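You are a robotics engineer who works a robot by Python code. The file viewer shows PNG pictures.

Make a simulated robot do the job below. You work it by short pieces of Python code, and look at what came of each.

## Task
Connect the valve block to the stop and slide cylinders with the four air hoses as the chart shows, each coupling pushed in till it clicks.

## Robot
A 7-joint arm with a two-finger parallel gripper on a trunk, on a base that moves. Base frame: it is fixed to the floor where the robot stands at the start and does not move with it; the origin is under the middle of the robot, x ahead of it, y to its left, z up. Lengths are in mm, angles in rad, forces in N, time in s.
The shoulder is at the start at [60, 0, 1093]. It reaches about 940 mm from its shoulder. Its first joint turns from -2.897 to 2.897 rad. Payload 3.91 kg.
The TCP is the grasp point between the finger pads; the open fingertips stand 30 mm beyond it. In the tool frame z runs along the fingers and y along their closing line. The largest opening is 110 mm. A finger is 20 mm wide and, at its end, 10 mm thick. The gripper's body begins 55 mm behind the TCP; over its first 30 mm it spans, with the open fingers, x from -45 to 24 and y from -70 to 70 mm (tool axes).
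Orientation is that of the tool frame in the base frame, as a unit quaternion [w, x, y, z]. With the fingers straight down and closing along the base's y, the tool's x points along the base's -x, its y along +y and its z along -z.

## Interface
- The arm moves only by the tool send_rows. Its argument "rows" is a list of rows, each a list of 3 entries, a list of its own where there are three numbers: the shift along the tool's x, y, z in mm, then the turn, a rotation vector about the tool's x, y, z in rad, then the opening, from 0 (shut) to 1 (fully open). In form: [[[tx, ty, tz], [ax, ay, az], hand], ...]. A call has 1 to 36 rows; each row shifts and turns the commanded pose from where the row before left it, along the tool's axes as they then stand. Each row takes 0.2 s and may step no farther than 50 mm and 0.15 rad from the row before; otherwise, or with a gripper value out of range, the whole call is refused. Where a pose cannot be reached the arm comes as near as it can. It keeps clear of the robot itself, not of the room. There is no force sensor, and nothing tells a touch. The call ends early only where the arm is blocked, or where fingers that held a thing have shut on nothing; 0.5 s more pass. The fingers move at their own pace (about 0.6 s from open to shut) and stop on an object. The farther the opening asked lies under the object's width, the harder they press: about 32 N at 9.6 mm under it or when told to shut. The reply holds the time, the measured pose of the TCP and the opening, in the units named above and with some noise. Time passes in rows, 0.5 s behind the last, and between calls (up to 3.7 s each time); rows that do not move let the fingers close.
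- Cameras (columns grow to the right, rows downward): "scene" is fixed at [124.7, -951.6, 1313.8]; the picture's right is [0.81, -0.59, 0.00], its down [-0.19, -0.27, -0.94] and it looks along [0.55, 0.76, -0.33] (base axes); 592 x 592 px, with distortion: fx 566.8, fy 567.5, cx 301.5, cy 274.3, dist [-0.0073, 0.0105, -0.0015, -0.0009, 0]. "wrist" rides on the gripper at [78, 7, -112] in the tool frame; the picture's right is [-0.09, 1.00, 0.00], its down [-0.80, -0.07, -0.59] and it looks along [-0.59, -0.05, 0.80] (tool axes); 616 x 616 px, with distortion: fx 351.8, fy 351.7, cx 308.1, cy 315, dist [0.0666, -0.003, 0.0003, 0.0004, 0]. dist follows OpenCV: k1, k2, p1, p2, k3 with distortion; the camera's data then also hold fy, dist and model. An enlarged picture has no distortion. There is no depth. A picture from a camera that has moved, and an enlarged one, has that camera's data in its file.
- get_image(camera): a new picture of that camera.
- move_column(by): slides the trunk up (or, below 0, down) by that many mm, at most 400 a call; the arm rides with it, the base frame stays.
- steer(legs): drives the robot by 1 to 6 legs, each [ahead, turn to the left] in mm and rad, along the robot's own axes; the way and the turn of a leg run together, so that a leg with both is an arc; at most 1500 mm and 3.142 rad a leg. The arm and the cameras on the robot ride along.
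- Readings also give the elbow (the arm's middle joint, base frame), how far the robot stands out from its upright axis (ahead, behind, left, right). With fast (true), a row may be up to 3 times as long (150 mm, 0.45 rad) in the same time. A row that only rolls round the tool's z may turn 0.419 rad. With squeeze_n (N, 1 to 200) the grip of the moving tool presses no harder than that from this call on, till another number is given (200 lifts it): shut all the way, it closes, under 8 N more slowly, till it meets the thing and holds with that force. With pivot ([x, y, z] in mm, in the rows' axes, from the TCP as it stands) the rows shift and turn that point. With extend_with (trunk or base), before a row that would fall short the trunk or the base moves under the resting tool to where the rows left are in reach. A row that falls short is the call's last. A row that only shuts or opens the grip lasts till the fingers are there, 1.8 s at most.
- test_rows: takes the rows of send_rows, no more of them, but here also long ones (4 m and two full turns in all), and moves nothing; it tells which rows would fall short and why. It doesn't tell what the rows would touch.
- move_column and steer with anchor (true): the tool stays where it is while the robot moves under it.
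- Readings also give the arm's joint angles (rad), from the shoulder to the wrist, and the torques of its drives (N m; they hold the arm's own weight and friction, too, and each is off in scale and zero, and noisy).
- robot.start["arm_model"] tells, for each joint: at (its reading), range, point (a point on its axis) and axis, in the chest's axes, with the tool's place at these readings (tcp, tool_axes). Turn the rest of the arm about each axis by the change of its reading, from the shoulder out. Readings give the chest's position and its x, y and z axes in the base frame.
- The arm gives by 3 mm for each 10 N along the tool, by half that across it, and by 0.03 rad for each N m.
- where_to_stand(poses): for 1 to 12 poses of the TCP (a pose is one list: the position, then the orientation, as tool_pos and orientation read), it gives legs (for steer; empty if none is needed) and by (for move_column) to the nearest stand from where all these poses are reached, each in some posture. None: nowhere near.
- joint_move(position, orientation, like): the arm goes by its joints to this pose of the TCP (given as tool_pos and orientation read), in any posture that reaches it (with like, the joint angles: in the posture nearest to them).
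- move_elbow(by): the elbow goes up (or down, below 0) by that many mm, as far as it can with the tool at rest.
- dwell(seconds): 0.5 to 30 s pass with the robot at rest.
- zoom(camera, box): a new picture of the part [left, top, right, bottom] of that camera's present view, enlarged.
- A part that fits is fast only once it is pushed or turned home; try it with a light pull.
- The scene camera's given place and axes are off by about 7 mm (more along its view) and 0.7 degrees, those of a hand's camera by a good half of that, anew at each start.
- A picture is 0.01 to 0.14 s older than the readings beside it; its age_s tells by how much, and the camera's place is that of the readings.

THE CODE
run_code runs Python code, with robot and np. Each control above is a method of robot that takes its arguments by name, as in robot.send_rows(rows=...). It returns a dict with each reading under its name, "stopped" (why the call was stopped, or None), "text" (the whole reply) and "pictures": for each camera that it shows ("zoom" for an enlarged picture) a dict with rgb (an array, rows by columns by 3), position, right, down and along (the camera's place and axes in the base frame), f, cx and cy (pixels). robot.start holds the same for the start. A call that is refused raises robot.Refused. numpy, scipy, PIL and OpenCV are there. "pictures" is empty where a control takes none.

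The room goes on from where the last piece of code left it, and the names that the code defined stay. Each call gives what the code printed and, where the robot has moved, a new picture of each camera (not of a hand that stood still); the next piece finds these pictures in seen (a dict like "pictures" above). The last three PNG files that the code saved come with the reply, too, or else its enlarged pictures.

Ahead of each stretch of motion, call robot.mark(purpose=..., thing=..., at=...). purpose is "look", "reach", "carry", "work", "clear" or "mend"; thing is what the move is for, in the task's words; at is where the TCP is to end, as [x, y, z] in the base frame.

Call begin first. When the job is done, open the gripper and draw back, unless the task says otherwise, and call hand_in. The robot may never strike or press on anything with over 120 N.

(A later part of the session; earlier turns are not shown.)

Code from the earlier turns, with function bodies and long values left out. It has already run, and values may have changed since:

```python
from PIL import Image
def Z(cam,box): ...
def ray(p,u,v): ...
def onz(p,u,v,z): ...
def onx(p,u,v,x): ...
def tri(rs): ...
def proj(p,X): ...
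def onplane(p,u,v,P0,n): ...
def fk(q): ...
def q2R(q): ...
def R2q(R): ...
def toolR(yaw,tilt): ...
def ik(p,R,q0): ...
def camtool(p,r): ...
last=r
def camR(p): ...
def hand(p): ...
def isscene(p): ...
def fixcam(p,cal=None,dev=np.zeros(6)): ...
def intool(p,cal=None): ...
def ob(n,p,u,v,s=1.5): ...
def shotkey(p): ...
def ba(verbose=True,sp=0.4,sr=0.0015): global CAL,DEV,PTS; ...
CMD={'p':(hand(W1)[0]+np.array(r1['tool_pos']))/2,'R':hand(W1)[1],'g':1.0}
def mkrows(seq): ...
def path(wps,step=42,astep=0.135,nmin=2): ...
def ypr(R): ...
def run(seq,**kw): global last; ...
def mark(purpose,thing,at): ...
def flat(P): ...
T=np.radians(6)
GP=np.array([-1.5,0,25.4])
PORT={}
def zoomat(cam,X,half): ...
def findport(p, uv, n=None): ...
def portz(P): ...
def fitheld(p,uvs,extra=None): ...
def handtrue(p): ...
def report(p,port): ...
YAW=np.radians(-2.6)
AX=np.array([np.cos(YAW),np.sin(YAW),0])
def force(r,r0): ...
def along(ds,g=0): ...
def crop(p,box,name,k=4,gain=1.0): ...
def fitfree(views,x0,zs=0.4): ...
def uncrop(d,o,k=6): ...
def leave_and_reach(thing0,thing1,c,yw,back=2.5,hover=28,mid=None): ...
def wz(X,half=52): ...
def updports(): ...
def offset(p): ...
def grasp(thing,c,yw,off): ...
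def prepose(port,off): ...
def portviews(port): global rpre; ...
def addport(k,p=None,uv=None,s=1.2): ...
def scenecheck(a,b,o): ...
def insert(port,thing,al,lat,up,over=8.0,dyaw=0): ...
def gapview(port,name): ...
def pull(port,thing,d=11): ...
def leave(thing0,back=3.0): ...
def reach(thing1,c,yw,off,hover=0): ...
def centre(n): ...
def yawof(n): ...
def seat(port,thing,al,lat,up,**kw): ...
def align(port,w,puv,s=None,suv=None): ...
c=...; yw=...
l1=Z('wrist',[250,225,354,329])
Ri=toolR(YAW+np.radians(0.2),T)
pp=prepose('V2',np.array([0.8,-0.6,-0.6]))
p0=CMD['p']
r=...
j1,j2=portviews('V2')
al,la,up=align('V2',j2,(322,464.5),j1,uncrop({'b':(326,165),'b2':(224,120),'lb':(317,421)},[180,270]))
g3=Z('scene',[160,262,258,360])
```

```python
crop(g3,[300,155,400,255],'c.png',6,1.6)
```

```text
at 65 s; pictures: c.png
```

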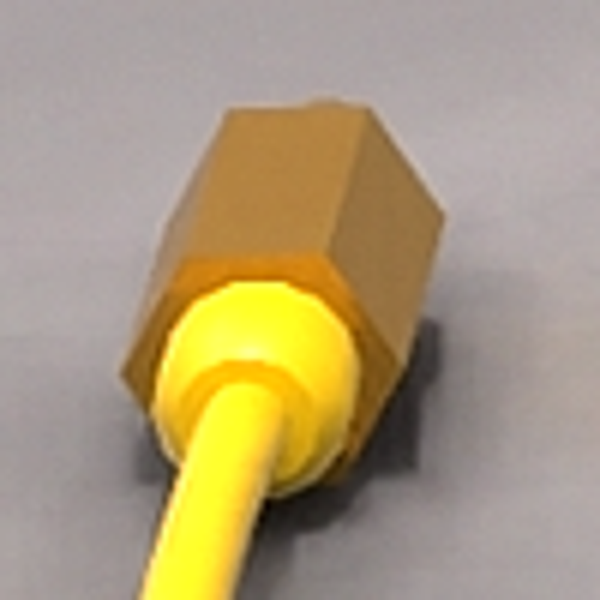

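```python
c,yw=fitfree([(g3,uncrop({'f2':(228,108),'f':(369,107),'b2':(183,256),'b':(326,254),'sb2':(121,373),'sb':(403,368),'sf':(446,217)},[300,155]),0.5)],[620,50,55],0.05)
leave('yellow coupling in valve port 2')
r=reach('other coupling of the second yellow air hose',c,yw,np.array([1.2,-0.6,-1.0]))
l1=Z('wrist',[250,225,354,329]);print(hand(l1)[0]-CMD['p']);l2=zoomat('scene',c+[0,0,25],49)
```

```text
free [623.14  58.55 886.1 ] [56.51  0.11  0.31] res 0.4
t 65.7 rows 4 stopped None cmd [ 832.61 -219.97  986.46] [-2.4  6.  -0. ] meas-cmd [-0.11 -1.63 -0.26] [ 0.2   0.09 -0.34] w 27.7
   q [0.01, 0.717, 0.007, 1.449, -0.019, 0.869, 0.054] tau [0.15, -15.35, -0.29, -8.96, 0.06, 0.0, 0.0] chest [161.4, -220.3, 1092.9] elbow [500.2, -221.4, 1357.8]
t 68.4 rows 12 stopped None cmd [619.65  55.69 912.2 ] [56.51  6.    0.  ] meas-cmd [ 2.15  0.01 -1.6 ] [-0.25 -0.36  0.1 ] w 30.6
   q [-0.349, 0.611, 0.286, 1.97, -0.257, 0.501, -0.176] tau [-0.68, -12.53, 1.45, -5.92, 0.08, -0.12, 0.07] chest [161.6, -220.3, 1092.7] elbow [449.0, -123.9, 1382.9]
[ 2.18 -0.1  -1.65]
at 68 s; pictures: scene, wrist, 153_zoom.png, 154_zoom.png
```

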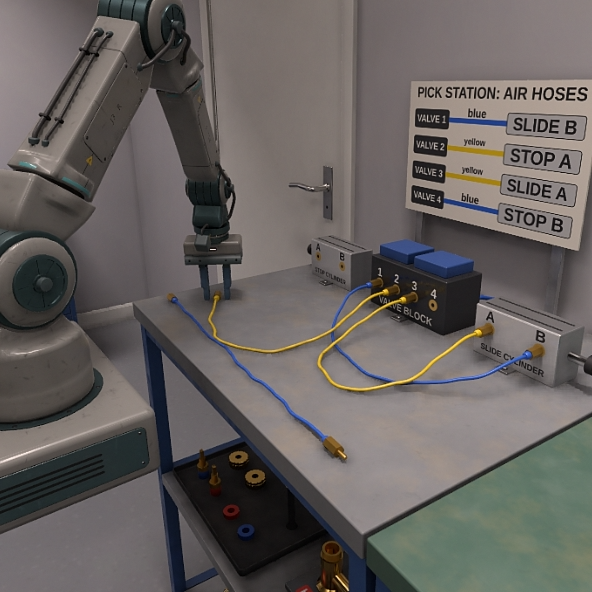

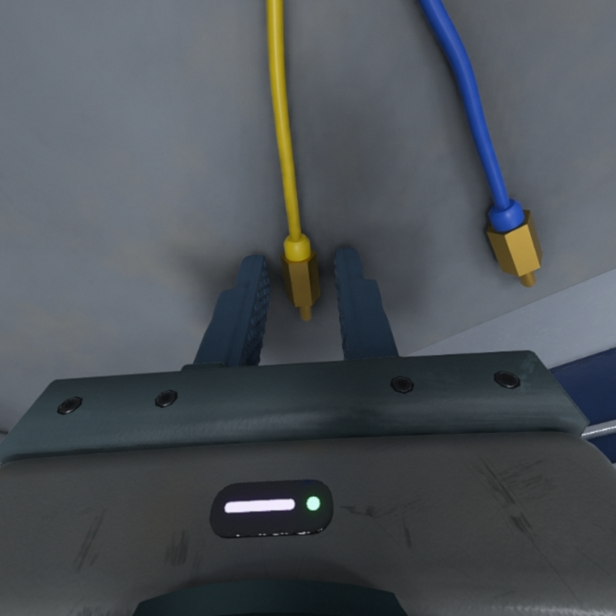

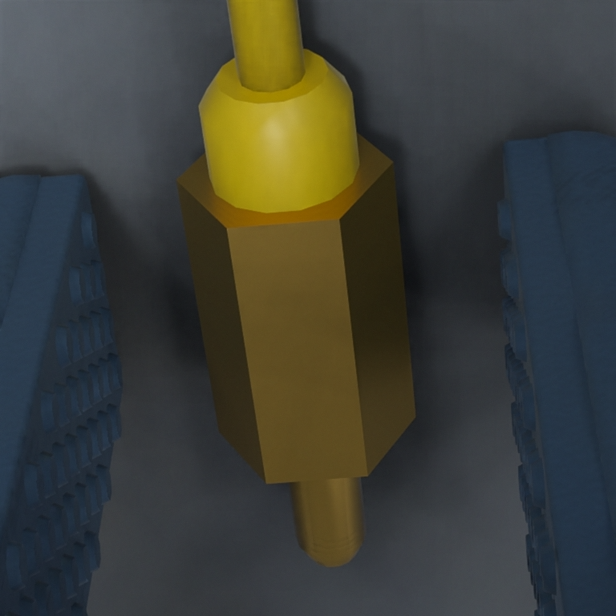

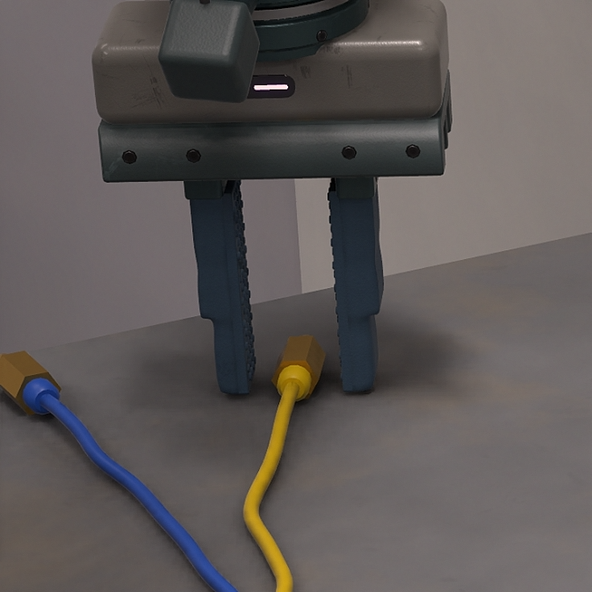

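```python
hp,hR=fitheld(l1,{'f':(266,483),'f2':(367.5,476),'b':(227,228),'b2':(339,220),'sb':(177,181),'sb2':(393,162)})
m1=Z('wrist',[462,190,566,294])
d=CMD['R']@toolR(0,T).T@np.array([-(hp[0]+2.0),0,0]);print(d)
r=run([(CMD['p']+d,CMD['R'],0.28),(CMD['p']+d,CMD['R'],0.22),(CMD['p']+d,CMD['R'],0)]);assert 13<r['gripper_width']<16.5
Ri=toolR(YAW,T)
pp=prepose('StA',np.array([1.2,-0.6,-1.3]));p0=CMD['p']
mark('carry','second yellow air hose coupling to stop cylinder port A',pp)
r=run(path([(p0+[12,2,28],toolR(np.radians(50),T),0),(pp-60*AX+[0,2,4],toolR(np.radians(5),T),0),(pp,Ri,0)],step=34))
j1,j2=portviews('StA');crop(m1,[0,0,616,616],'m.png',1,1.2);crop(j1,[190,260,290,360],'c.png',6,1.5);crop(j2,[0,0,616,616],'w.png',1,1.4)
```

```text
held [-0.39 -0.22 25.53] [-0.1  -0.33  0.03] res 0.8
[-0.89 -1.34  0.  ]
t 69.5 rows 3 stopped None cmd [618.76  54.35 912.2 ] [56.51  6.    0.  ] meas-cmd [-0.06 -0.55  0.1 ] [-0.25 -0.26  0.05] w 14.4
   q [-0.349, 0.606, 0.284, 1.981, -0.258, 0.494, -0.175] tau [0.27, -12.63, 1.59, -6.92, 0.08, 0.01, -0.03] chest [161.6, -220.2, 1092.6] elbow [448.6, -122.1, 1387.1]
t 72.0 rows 10 stopped None cmd [827.19  41.32 955.92] [-2.6  6.  -0. ] meas-cmd [ 0.51 -0.32 -2.92] [0.08 0.19 0.14] w 14.4
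   q [-0.415, 0.89, -0.009, 1.211, -0.049, 0.944, 0.49] tau [0.2, -17.93, -0.36, -9.11, -0.11, -0.13, -0.06] chest [161.6, -220.2, 1092.6] elbow [513.3, -88.5, 1305.4]
[ 0.66 -0.85 -2.48] [-2.45  6.17  0.15]
at 72 s; pictures: scene, wrist, m.png, c.png, w.png
```

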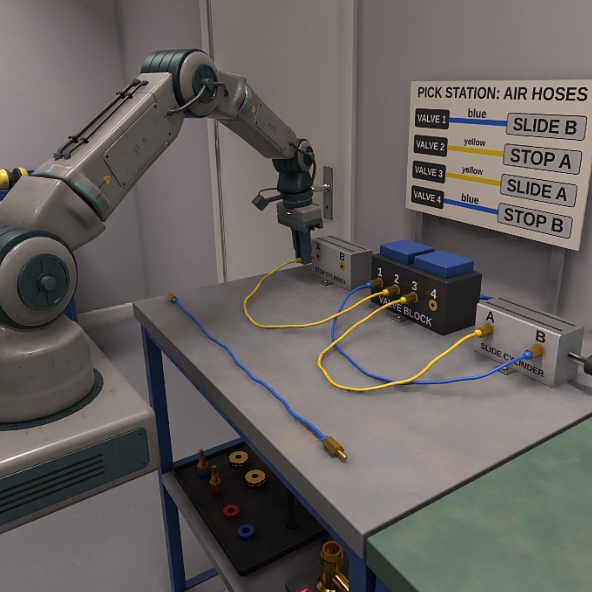

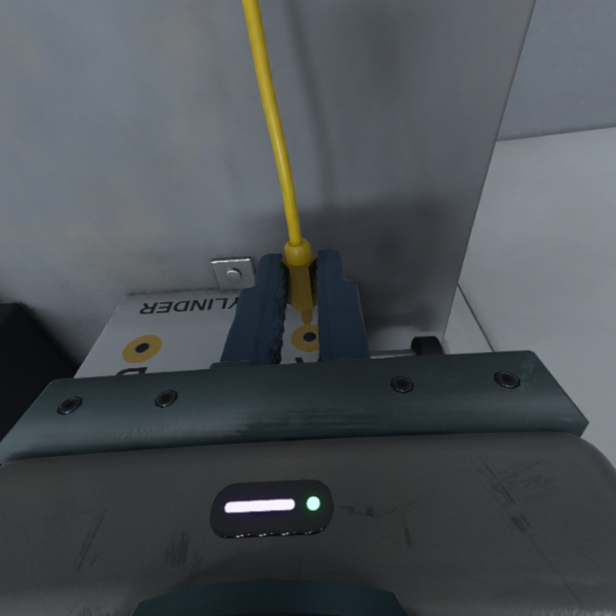

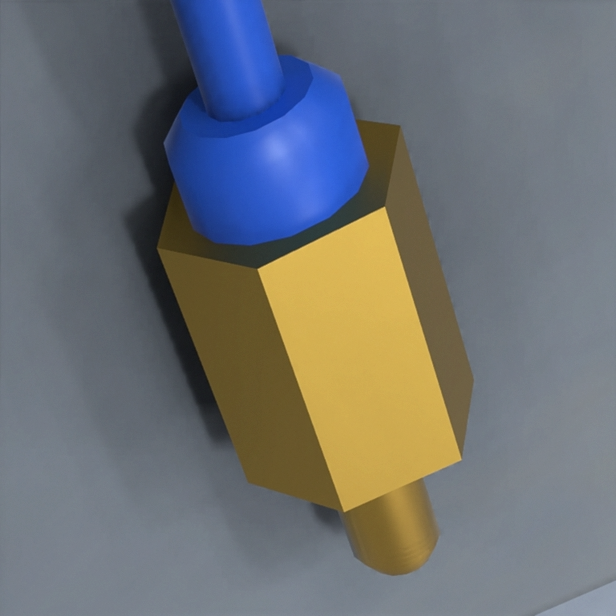

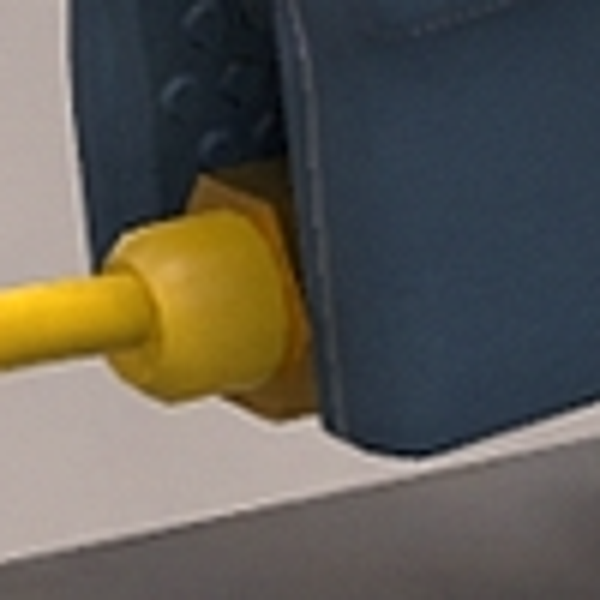

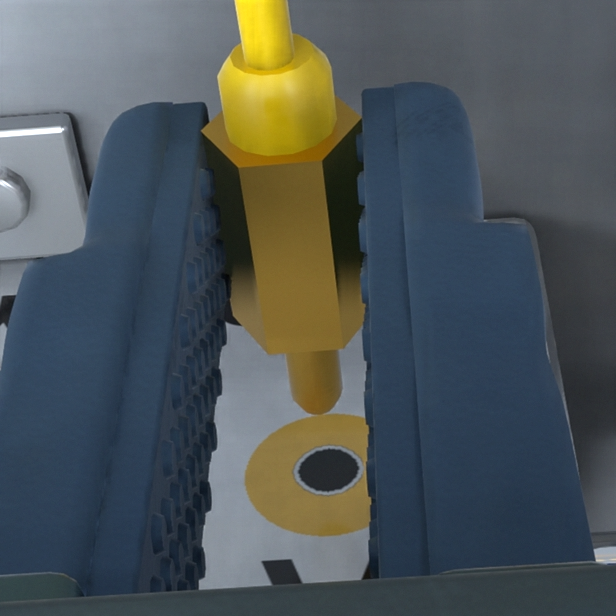

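```python
addport('StA',j2,(328.5,470));addport('StB')
uvB1f={'f':(345,512),'f2':(462,460),'b':(258,268.5),'b2':(385.5,206.5),'sb':(157,248),'sb2':(401,125),'sf':(248,483)}
ba(False,sp=0.8,sr=0.002);updports()
hp,hR=fitheld(j2,{'f':(268,354),'f2':(343.5,349),'b':(239,167.5),'b2':(322,161),'sb':(201,131),'sb2':(361,117)})
al,la,up=align('StA',j2,(328.5,470),j1,uncrop({'b':(274,204),'b2':(201,173),'lb':(277,421)},[190,260]))
assert abs(la)<2 and abs(up)<2
seat('StA','yellow air hose coupling in stop cylinder port A',al,la,up+0.2)
g3=Z('scene',[160,262,258,360]);Image.fromarray(g3['rgb']).save('s.png')
```

```text
StA pred [326.29 470.04] found [328.15 469.82] [49.7 70.1] 72
StB pred [303.44 306.24] found [309.51 305.74] [ 58.3 101.2] 72
cost 48.64358900576746 n 180
scene [ 8.91 14.14 -7.97 12.63  8.59  6.79] +- [1.07 0.91 0.96 0.62 1.   0.95]
wrist [ 3.17  3.31 -3.37  3.76  2.07  1.91] +- [0.25 0.25 0.25 1.28 1.52 1.12]
  big Y2n_b2 (277, 156, 1) [-2.72  1.24]
  big [-10.    55.65  30.  ] (132, 349, 3) [-0.4   2.12]
StA [869.59  38.93 929.47] 866.93 78.34
StB [865.02 -51.04 929.54] 866.44 -11.75
V1 [ 859.05 -173.87  929.54] 866.05 -134.73
V2 [ 856.74 -221.71  929.45] 865.92 -182.62
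V3 [ 854.21 -269.63  929.55] 865.57 -230.6
V4 [ 851.81 -317.54  929.63] 865.34 -278.57
SlA [ 846.05 -440.32  929.37] 865.15 -401.49
SlB [ 841.6  -530.16  929.39] 864.78 -491.44
held [-2.26 -0.03 25.07] [-0.39 -0.34  0.19] res 0.7
hand-cmd [ 0.54 -1.01 -2.26] res [-0.01 -0.61 -0.05 -0.43  0.45 -0.61  0.53 -0.39  0.53 -0.18  0.53]
port - tip: along 10.94 lat 0.32 up 0.26 pin yaw,pitch [-2.26  0.52]
t 73.9 rows 8 stopped None cmd [860.11  40.15 956.38] [-2.6  6.  -0. ] meas-cmd [-6.31 -1.15 -2.78] [ 0.07 -0.95 -0.23] w 14.4
   q [-0.394, 0.981, -0.003, 1.031, -0.044, 1.052, 0.466] tau [3.26, -20.39, -2.42, -16.36, -1.0, -2.94, -0.14] chest [160.5, -221.7, 1092.0] elbow [530.2, -86.7, 1274.9]
F [18.18  2.67  0.06]
port - tip: along -13.68 lat 0.18 up 0.19 pin yaw,pitch [-2.2  -0.56]
travel 26.163857847796073 expected 25.443640632245312
t 74.5 rows 2 stopped None cmd [849.12  40.64 956.38] [-2.6  6.  -0. ] meas-cmd [ 4.18 -1.94 -3.28] [0.2  0.31 0.13] w 14.4
   q [-0.398, 0.955, -0.005, 1.084, -0.047, 1.004, 0.469] tau [-0.05, -18.85, -0.8, -8.35, -0.1, 0.94, 0.1] chest [162.1, -220.0, 1093.4] elbow [527.8, -86.1, 1281.7]
F [-4.4  -1.83  2.52]
port - tip: along -14.68 lat -0.5 up 0.64 pin yaw,pitch [-2.14  0.6 ]
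at 74 s; pictures: scene, wrist, w1.png, w2.png, s.png
```

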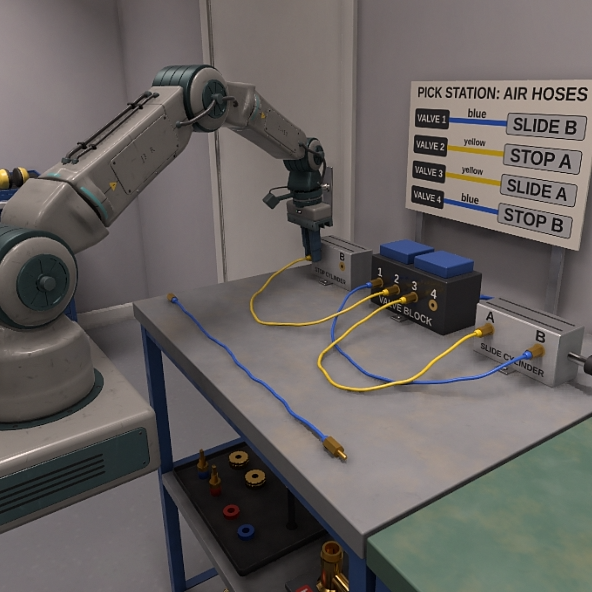

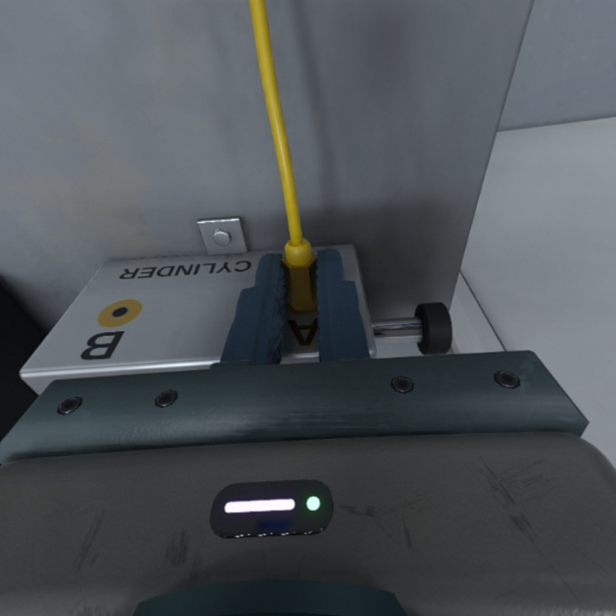

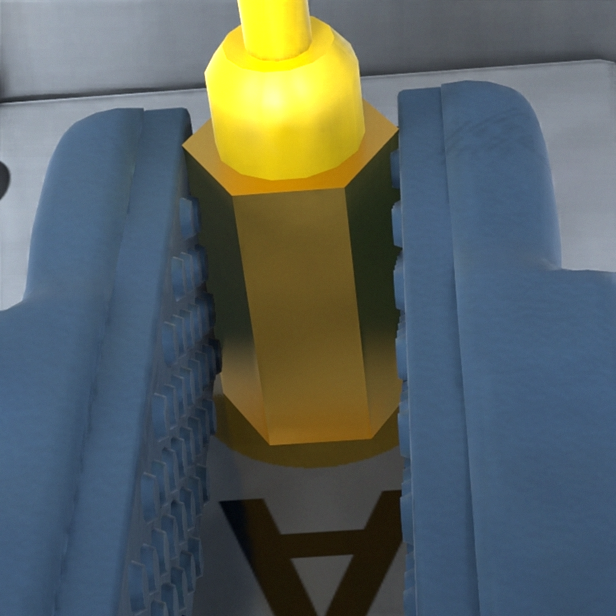

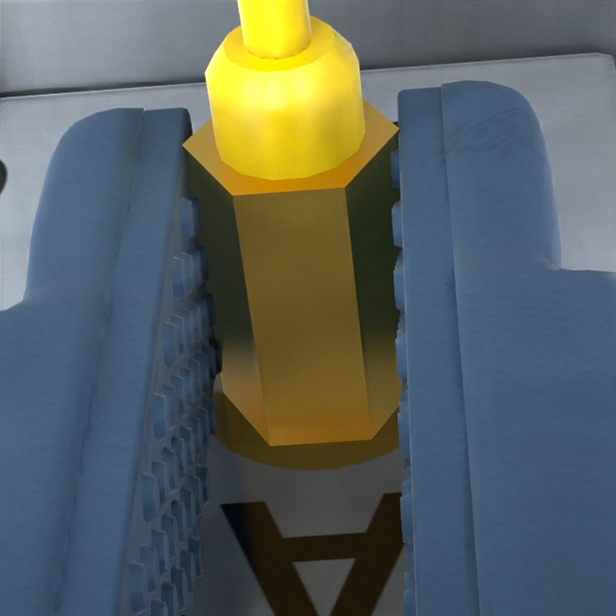

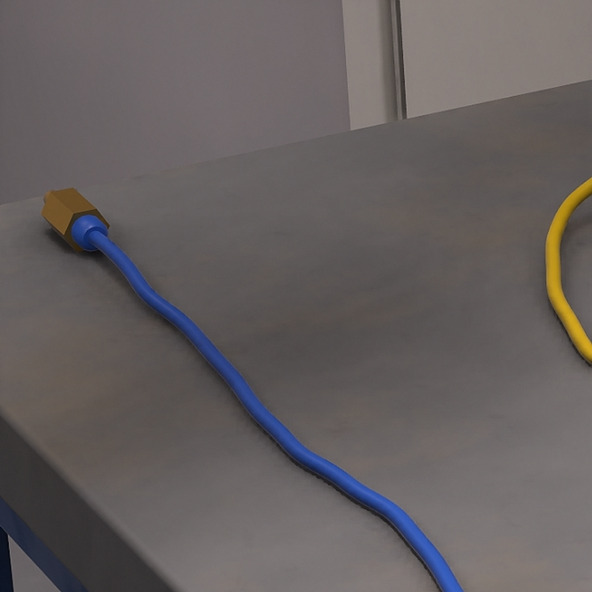

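```python
c,yw=fitfree([(m1,uvB1f,1)],[540,100,85],1.0);print(centre('B1f'),np.degrees(yawof('B1f')))
c=(c+centre('B1f'))/2;c[2]=886.1
leave('yellow coupling in stop cylinder port A')
r=reach('coupling of the second blue air hose',c,yw,np.array([0.8,-0.2,-1.6]))
l1=Z('wrist',[250,225,354,329]);print(hand(l1)[0]-CMD['p']);l2=zoomat('scene',c+[0,0,25],49)
```

```text
free [543.23 101.22 885.95] [85.52 -0.1  -0.12] res 0.5
Traceback (most recent call last):
  File "code49", line 1, in <module>
    c,yw=fitfree([(m1,uvB1f,1)],[540,100,85],1.0);print(centre('B1f'),np.degrees(yawof('B1f')))
                                                        ~~~~~~^^^^^^^
  File "code33", line 14, in centre
    def centre(n): return np.mean([PTS[n+'_'+k] for k in['f','f2','b','b2']],0)-[0,0,HH]
                                   ~~~^^^^^^^^^
KeyError: 'B1f_b2'
at 74 s; pictures: none, as the robot has not moved
```

```python
c=np.array([543.0,101.4,886.1])
leave('yellow coupling in stop cylinder port A')
r=reach('coupling of the second blue air hose',c,yw,np.array([0.8,-0.2,-1.6]))
l1=Z('wrist',[250,225,354,329]);print(hand(l1)[0]-CMD['p']);l2=zoomat('scene',c+[0,0,25],49)
```

```text
t 75.7 rows 4 stopped None cmd [846.13  40.78 986.38] [-2.6  6.  -0. ] meas-cmd [ 1.97  0.02 -1.38] [-0.29  0.09 -0.31] w 27.1
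   q [-0.405, 0.911, -0.01, 1.075, -0.047, 1.063, 0.478] tau [0.19, -18.02, -0.3, -10.06, 0.0, 0.02, -0.03] chest [161.9, -221.6, 1092.8] elbow [517.3, -93.4, 1294.9]
t 79.2 rows 15 stopped None cmd [541.88  97.47 912.8 ] [85.52  6.    0.  ] meas-cmd [ 0.72 -0.17 -1.6 ] [-0.06 -0.    0.08] w 30.6
   q [-0.422, 0.572, 0.382, 2.079, -0.302, 0.464, -0.476] tau [0.44, -12.25, 1.92, -6.16, 0.08, 0.0, 0.04] chest [161.5, -221.7, 1092.8] elbow [430.3, -108.8, 1395.1]
[ 1.48 -0.49 -1.22]
at 79 s; pictures: scene, wrist, 172_zoom.png, 173_zoom.png
```

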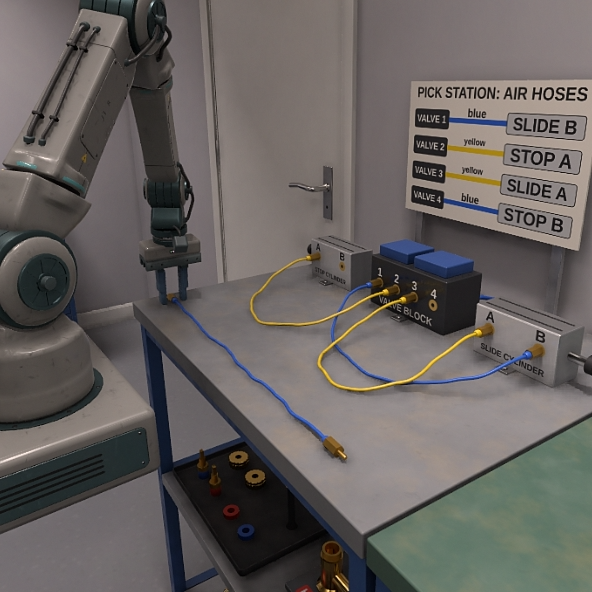

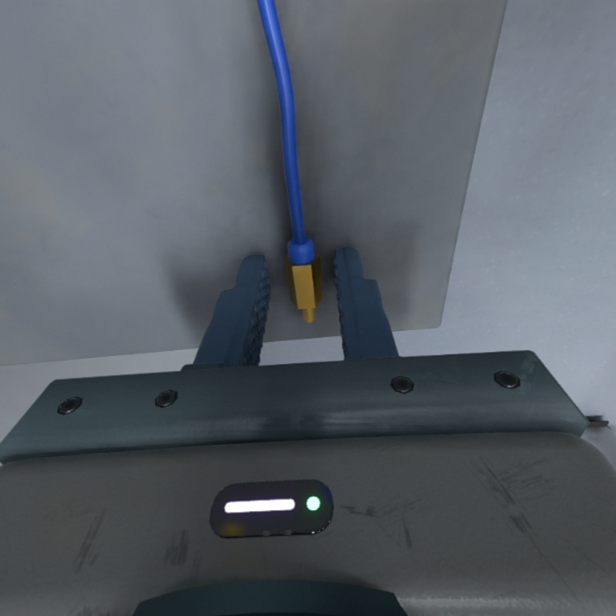

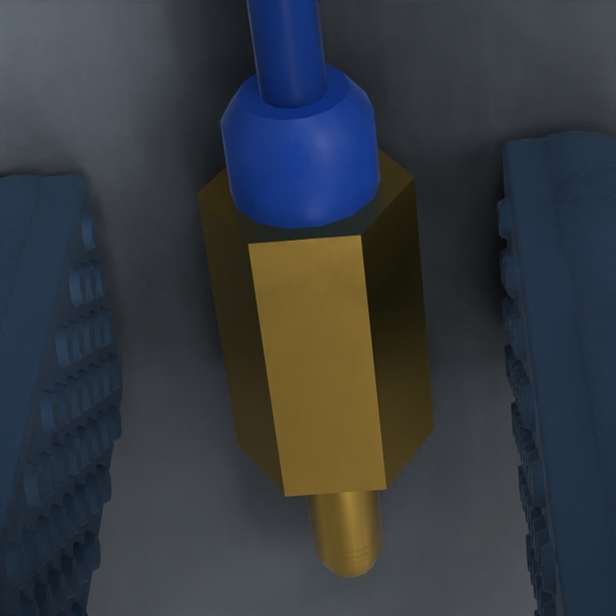

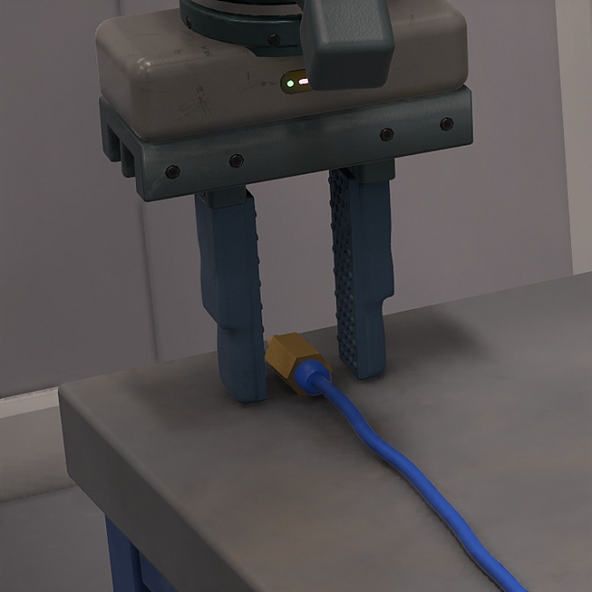

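```python
r=run([(CMD['p'],CMD['R'],0)]);assert 13<r['gripper_width']<16.5
Ri=toolR(YAW-np.radians(0.2),T)
pp=prepose('StB',np.array([0.8,-0.8,-1.8]));p0=CMD['p']
mark('carry','second blue air hose coupling to stop cylinder port B',pp)
r=run(path([(p0+[5,-12,38],toolR(np.radians(79),T),0),([625,15,1022],toolR(np.radians(42),T),0),([740,-40,1012],toolR(np.radians(6),T),0),(pp-24*AX+[0,0,12],Ri,0),(pp,Ri,0)],step=36))
j1,j2=portviews('StB');crop(j1,[190,260,290,360],'c.png',6,1.5);crop(j2,[0,0,616,616],'w.png',1,1.4)
```

```text
t 79.7 rows 1 stopped None cmd [541.88  97.47 912.8 ] [85.52  6.    0.  ] meas-cmd [-0.28 -1.77 -2.3 ] [-0.06 -0.    0.08] w 14.5
   q [-0.422, 0.571, 0.382, 2.082, -0.302, 0.461, -0.476] tau [0.33, -12.19, 1.94, -6.43, 0.11, -0.03, -0.01] chest [161.7, -221.6, 1092.8] elbow [430.3, -108.8, 1395.1]
t 83.3 rows 15 stopped None cmd [823.11 -48.37 956.45] [-2.8  6.   0. ] meas-cmd [ 0.09 -0.63 -1.55] [-0.19 -0.03 -0.19] w 14.5
   q [-0.283, 0.801, -0.005, 1.384, -0.045, 0.862, 0.367] tau [-0.29, -17.03, -0.42, -8.8, -0.07, -0.15, 0.05] chest [161.5, -221.7, 1092.8] elbow [507.3, -138.2, 1330.9]
[ 1.36 -1.45 -0.26] [-2.96  5.87 -0.04]
at 83 s; pictures: scene, wrist, c.png, w.png
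```

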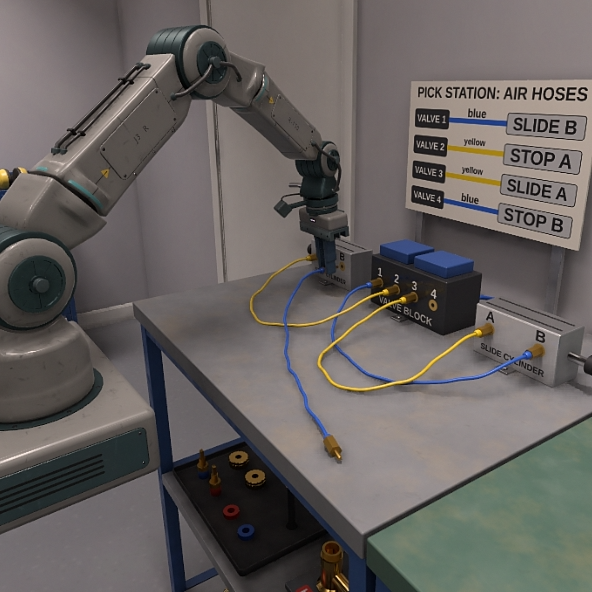

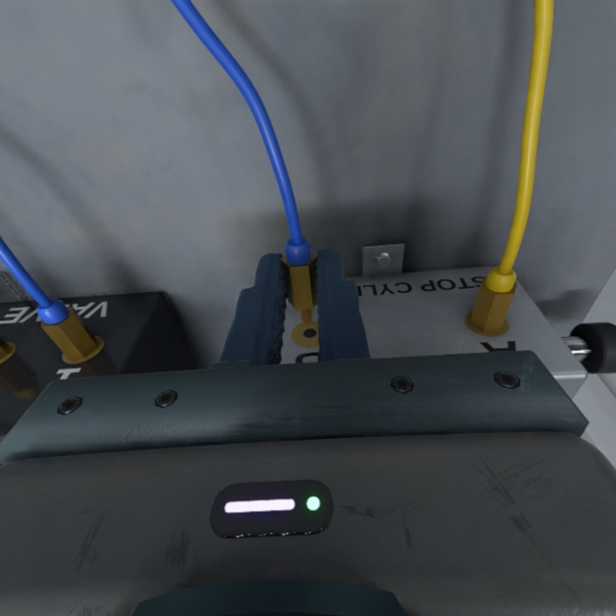

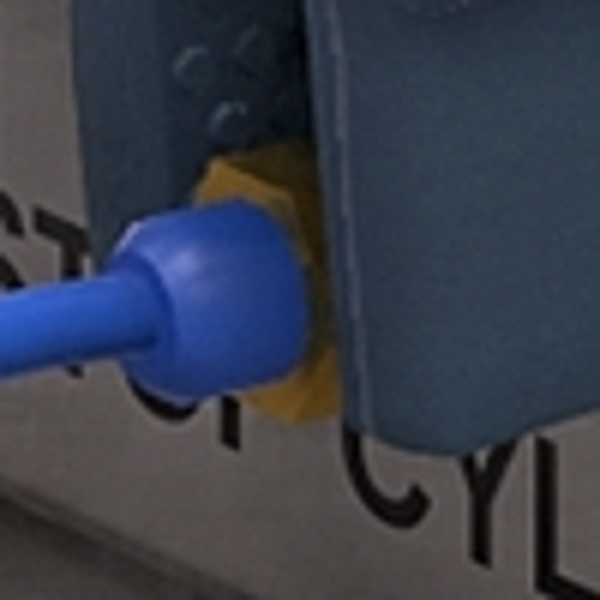

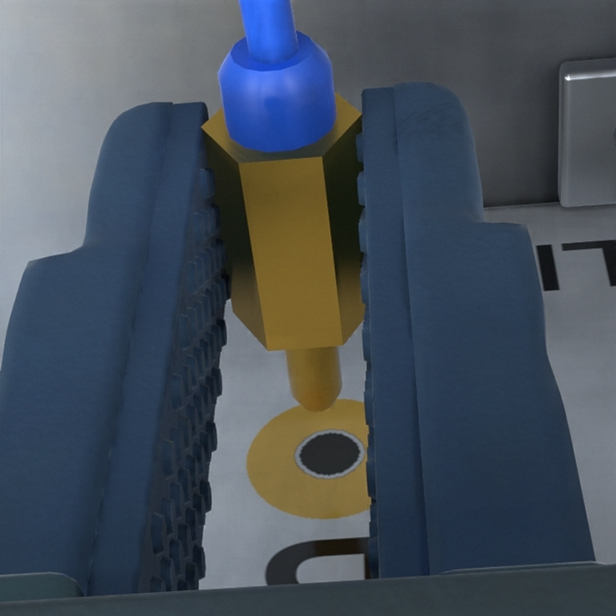

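```python
hp,hR=fitheld(j2,{'f':(267.5,350.5),'f2':(342.5,345.5),'b':(239,162.5),'b2':(322,156.5),'sb':(201,127),'sb2':(361,113)})
al,la,up=align('StB',j2,(329.5,454),j1,uncrop({'b':(294,194),'b2':(213,157),'lb':(294,424)},[190,260]))
assert abs(la)<2 and abs(up)<2
seat('StB','blue air hose coupling in stop cylinder port B',al,la,up+0.3,dyaw=0.2)
g3=Z('scene',[285,385,383,483]);Image.fromarray(g3['rgb']).save('s.png')
```

```text
held [-1.9  -0.04 25.23] [-0.47 -0.57  0.01] res 0.6
hand-cmd [ 1.27 -1.14 -0.91] res [ 0.09 -0.39  0.55 -0.1  -0.01 -0.59  0.18 -0.3   0.61 -0.09  0.05]
port - tip: along 10.19 lat 0.56 up -1.29 pin yaw,pitch [-2.95  0.43]
t 85.1 rows 8 stopped None cmd [855.29 -49.38 955.46] [-2.6  6.   0. ] meas-cmd [-4.19 -0.92 -0.96] [ 0.06 -0.72 -0.46] w 14.5
   q [-0.265, 0.878, 0.0, 1.237, -0.042, 0.944, 0.342] tau [0.95, -18.05, -1.72, -15.44, -0.57, -2.75, -0.01] chest [159.2, -220.8, 1093.2] elbow [525.8, -134.9, 1306.2]
F [16.9   2.19 -2.  ]
port - tip: along -15.59 lat -0.46 up 0.5 pin yaw,pitch [-2.49 -0.23]
travel 27.93025078172895 expected 24.692419373269352
t 85.8 rows 2 stopped None cmd [844.3  -48.88 955.46] [-2.6  6.   0. ] meas-cmd [ 4.7  -1.82 -1.56] [ 0.07  0.31 -0.09] w 14.5
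   q [-0.271, 0.855, -0.002, 1.281, -0.045, 0.901, 0.347] tau [-1.01, -16.6, 0.01, -6.35, 0.17, 1.18, 0.06] chest [162.1, -220.5, 1092.2] elbow [520.4, -134.6, 1314.6]
F [-6.86 -0.79  0.94]
port - tip: along -13.92 lat 0.34 up 0.15 pin yaw,pitch [-2.44  0.92]
at 86 s; pictures: scene, wrist, w1.png, w2.png, s.png
```

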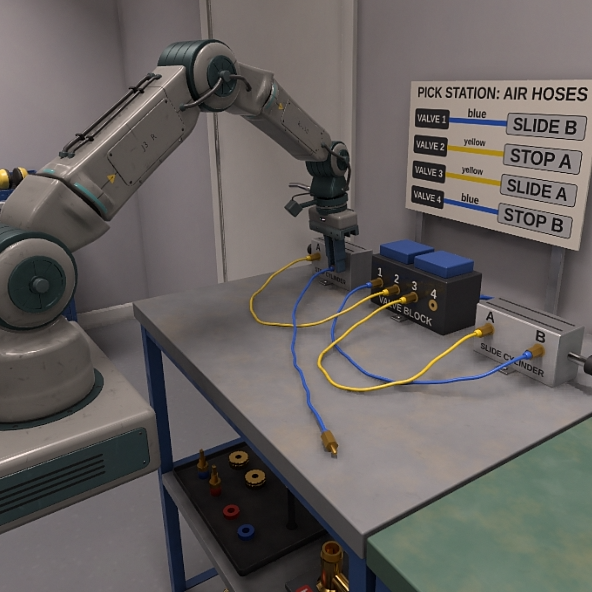

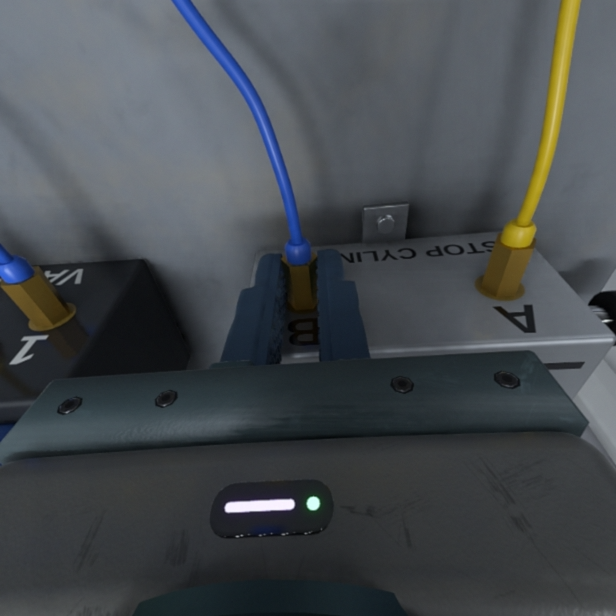

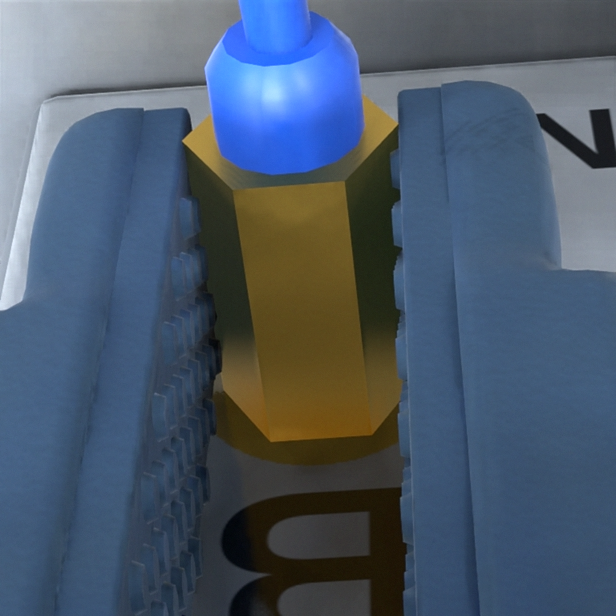

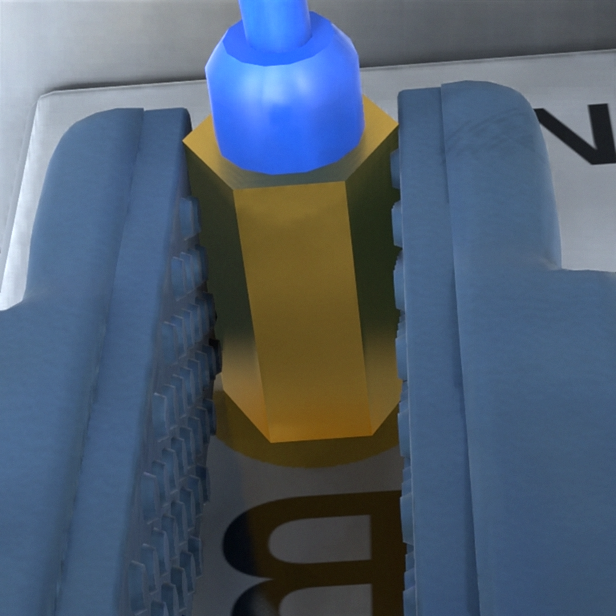

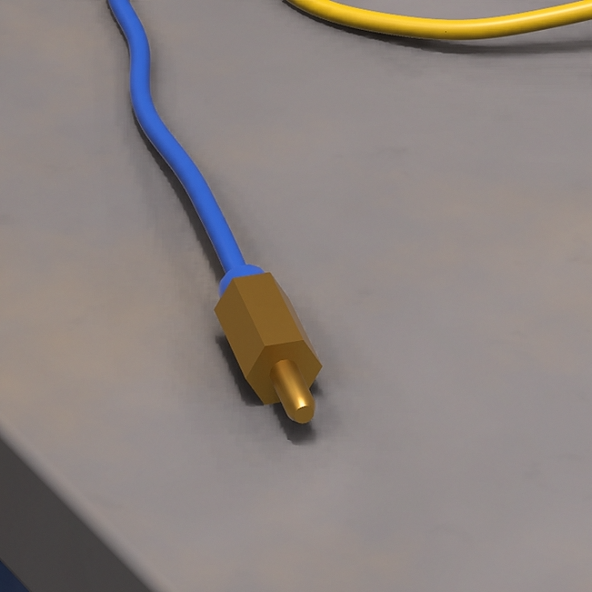

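```python
c,yw=fitfree([(g3,{'f':(265,346),'f2':(303,339),'b':(233,279),'b2':(270,272),'sf':(247,377),'sb':(215,309),'sf2':(322,365)},1)],[497,-475,-112],0.05)
print(ik(c-toolR(yw,T)@GP-np.array(last['chest position']),toolR(yw,T),np.array([0.422,0.609,-0.41,2.011,0.304,0.513,0.67])))
leave('blue coupling in stop cylinder port B',back=3.5)
r=reach('other coupling of the second blue air hose',c,yw,np.array([0.0,-0.6,-1.3]))
l1=Z('wrist',[250,225,354,329]);print(hand(l1)[0]-CMD['p']);l2=zoomat('scene',c+[0,0,25],49)
```

```text
free [ 500.51 -472.07  886.1 ] [-112.11   -0.28    0.42] res 1.2
(array([ 0.21,  0.49, -0.53,  2.3 ,  0.36,  0.4 ,  0.94]), np.float64(0.0008968314904635962))
t 87.0 rows 4 stopped None cmd [841.81 -48.77 985.46] [-2.6  6.   0. ] meas-cmd [ 2.39 -1.73 -1.66] [ 0.07 -0.38 -0.22] w 27.7
   q [-0.271, 0.812, -0.002, 1.272, -0.042, 0.965, 0.346] tau [0.08, -16.88, -0.35, -9.67, 0.02, 0.03, 0.0] chest [162.0, -221.3, 1091.7] elbow [510.4, -138.2, 1326.5]
t 91.1 rows 18 stopped None cmd [ 502.07 -467.63  912.5 ] [-112.11    6.      0.  ] meas-cmd [-0.07 -0.37 -0.2 ] [ 0.15  0.13 -0.13] w 30.6
   q [0.246, 0.482, -0.496, 2.297, 0.309, 0.401, 0.991] tau [0.65, -10.22, -2.2, -5.24, 0.12, -0.06, -0.06] chest [161.8, -221.5, 1091.7] elbow [418.1, -286.5, 1414.0]
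[-0.48  1.35 -0.15]
at 91 s; pictures: scene, wrist, 188_zoom.png, 189_zoom.png
```

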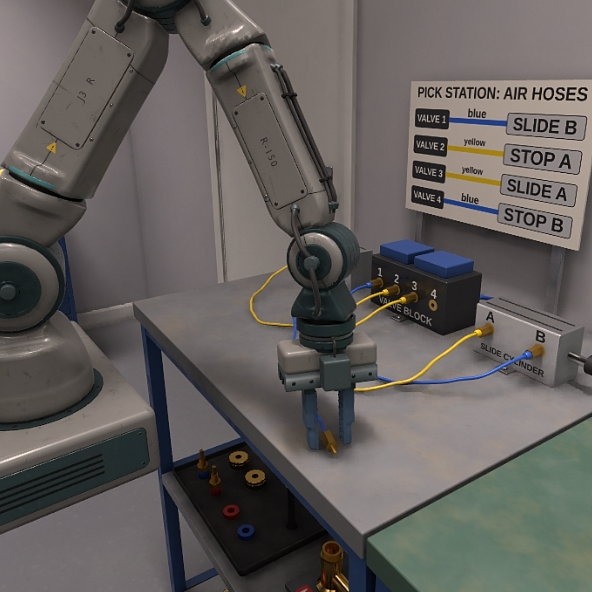

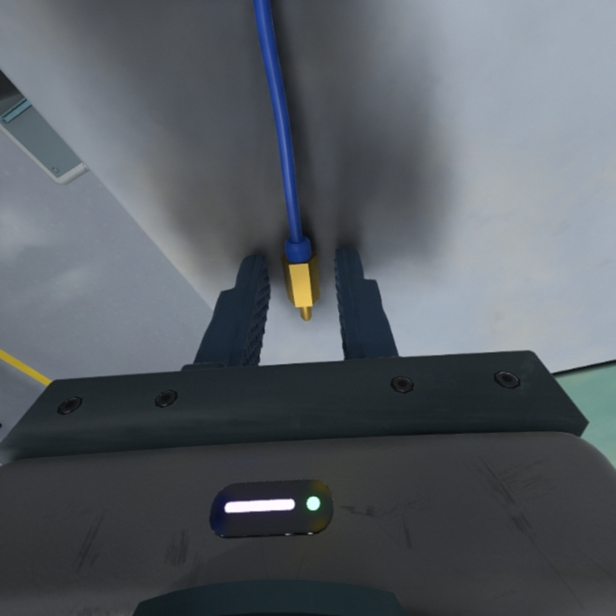

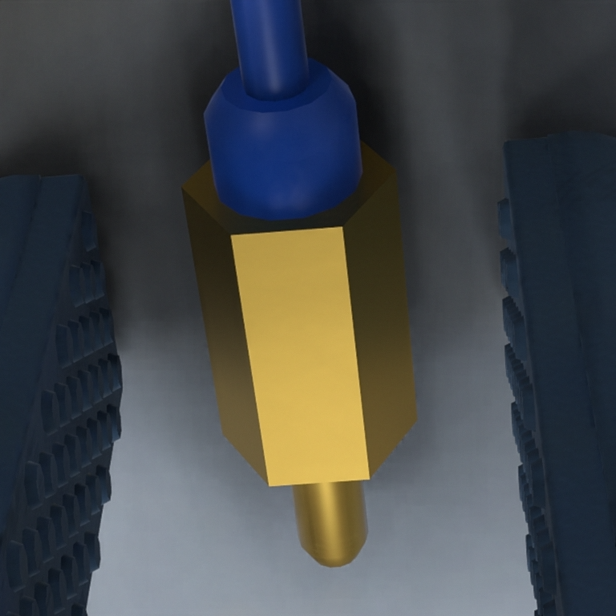

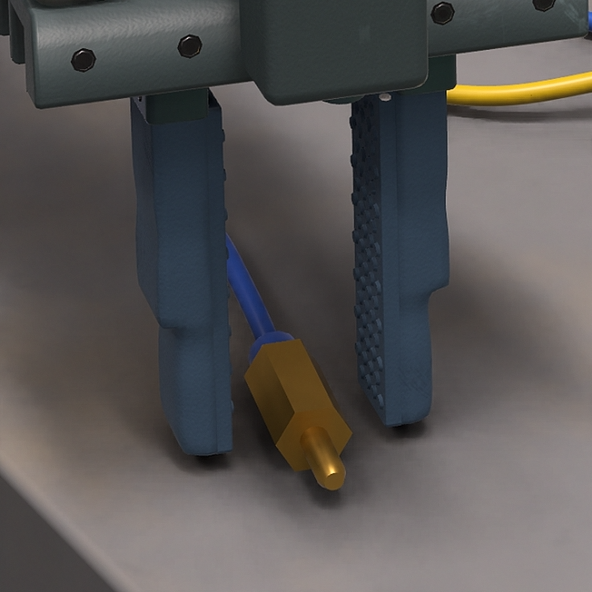

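```python
r=run([(CMD['p'],CMD['R'],0)]);assert 13<r['gripper_width']<16.5
Ri=toolR(YAW+np.radians(0.5),T)
pp=prepose('V4',np.array([0.8,-1.0,-1.5]));p0=CMD['p']
mark('carry','second blue air hose coupling to valve port 4',pp)
r=run(path([(p0+[10,16,38],toolR(np.radians(-105),T),0),([600,-385,1018],toolR(np.radians(-62),T),0),([725,-328,1014],toolR(np.radians(-16),T),0),(pp-24*AX+[0,0,14],Ri,0),(pp,Ri,0)],step=36))
j1,j2=portviews('V4');crop(j1,[180,270,280,370],'c.png',6,1.5);crop(j2,[0,0,616,616],'w.png',1,1.4)
```

```text
t 91.7 rows 1 stopped None cmd [ 502.07 -467.63  912.5 ] [-112.11    6.      0.  ] meas-cmd [-0.47 -0.17 -0.6 ] [ 0.15  0.13 -0.13] w 14.3
   q [0.246, 0.482, -0.494, 2.299, 0.311, 0.4, 0.99] tau [0.14, -9.76, -2.65, -5.42, 0.0, -0.03, -0.01] chest [161.8, -221.6, 1091.7] elbow [418.1, -286.5, 1414.0]
t 95.6 rows 17 stopped None cmd [ 809.9  -314.67  956.24] [-2.1  6.   0. ] meas-cmd [ 1.1  -1.03 -0.84] [ 0.14 -0.15 -0.24] w 14.3
   q [0.143, 0.728, -0.044, 1.527, 0.056, 0.785, -0.166] tau [-0.1, -15.99, -0.72, -8.47, 0.08, -0.12, 0.05] chest [161.7, -221.4, 1091.7] elbow [501.1, -259.5, 1351.4]
[ 0.57 -0.35 -1.45] [-1.87  5.92 -0.19]
at 96 s; pictures: scene, wrist, c.png, w.png
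```

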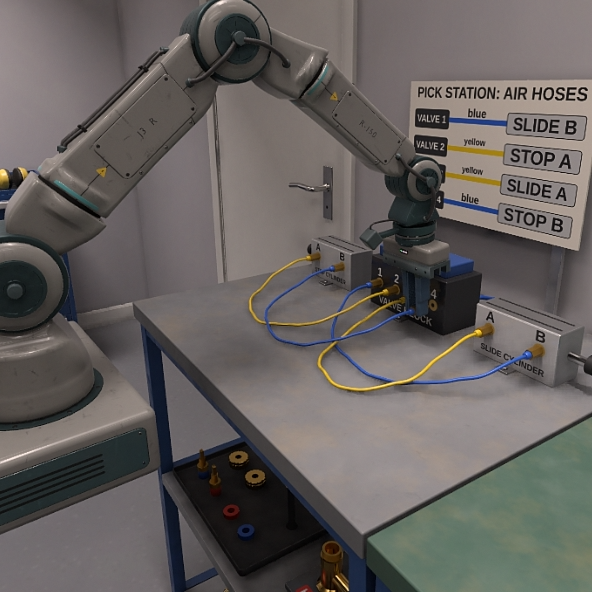

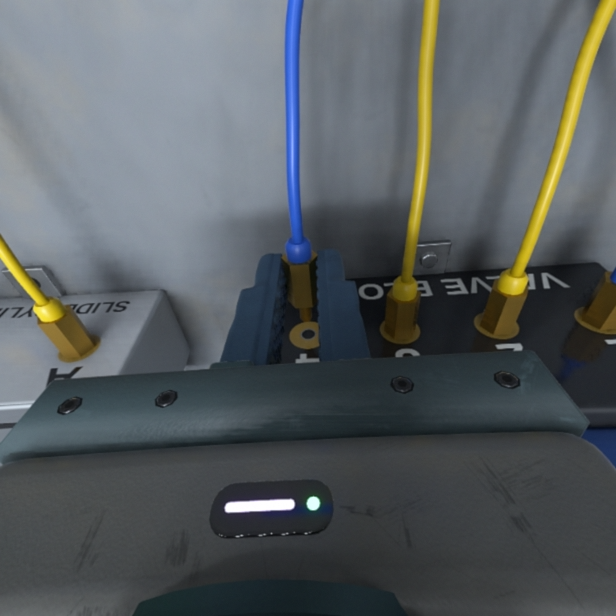

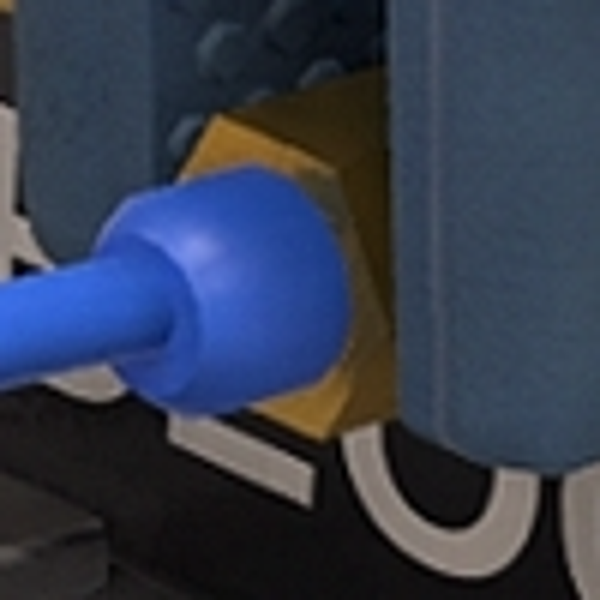

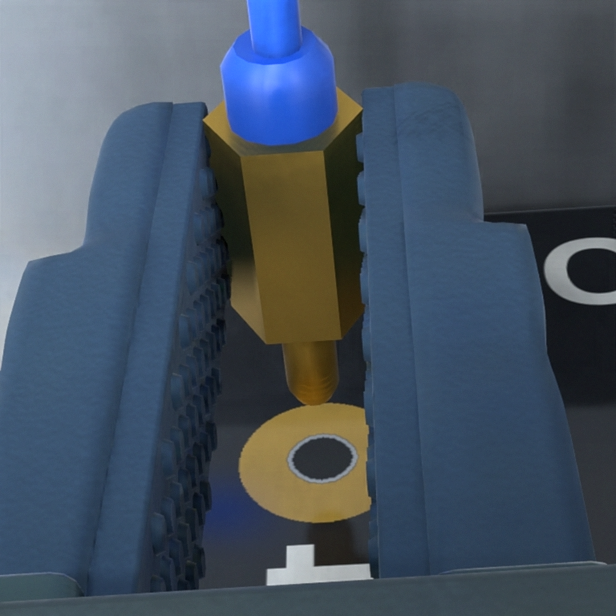

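```python
hp,hR=fitheld(j2,{'f':(265,344),'f2':(341,340),'b':(241,156),'b2':(324.5,151),'sb':(203,120),'sb2':(363,109)})
al,la,up=align('V4',j2,(322.5,458.5),j1,uncrop({'b':(336,167),'b2':(217,113),'lb':(323,439)},[180,270]))
assert abs(la)<2 and abs(up)<2
seat('V4','blue air hose coupling in valve port 4',al,la,up+0.3)
```

```text
held [-1.36  0.02 25.51] [-0.39 -0.22 -0.98] res 0.5
hand-cmd [ 1.5  -1.22 -1.64] res [ 0.05  0.02  0.67 -0.53 -0.5  -0.19 -0.24 -0.04  0.19 -0.04 -0.15]
port - tip: along 10.45 lat 0.32 up 0.21 pin yaw,pitch [-2.86  0.15]
t 97.5 rows 8 stopped None cmd [ 842.34 -315.83  956.74] [-2.1  6.   0. ] meas-cmd [-5.84 -0.87  0.06] [-0.2  -1.07 -0.24] w 14.3
   q [0.138, 0.803, -0.045, 1.384, 0.052, 0.874, -0.152] tau [-1.25, -18.81, 0.31, -16.63, 0.51, -2.83, 0.0] chest [160.2, -221.1, 1093.4] elbow [518.5, -259.9, 1331.2]
F [17.59 -0.95  0.61]
port - tip: along -13.8 lat 1.61 up 0.35 pin yaw,pitch [-3.27 -0.8 ]
travel 25.51911251779248 expected 24.952153346194564
t 98.3 rows 2 stopped None cmd [ 831.35 -315.33  956.74] [-2.1  6.   0. ] meas-cmd [ 3.95 -1.57 -1.44] [-0.1   0.2  -0.34] w 14.3
   q [0.14, 0.778, -0.045, 1.428, 0.054, 0.827, -0.157] tau [-0.68, -17.64, -0.63, -6.17, 0.02, 1.51, 0.0] chest [164.1, -221.7, 1092.0] elbow [512.2, -259.1, 1338.4]
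F [-8.85  2.06  4.83]
port - tip: along -14.28 lat -0.32 up 0.12 pin yaw,pitch [-3.15  0.48]
at 98 s; pictures: scene, wrist, w1.png, w2.png
```

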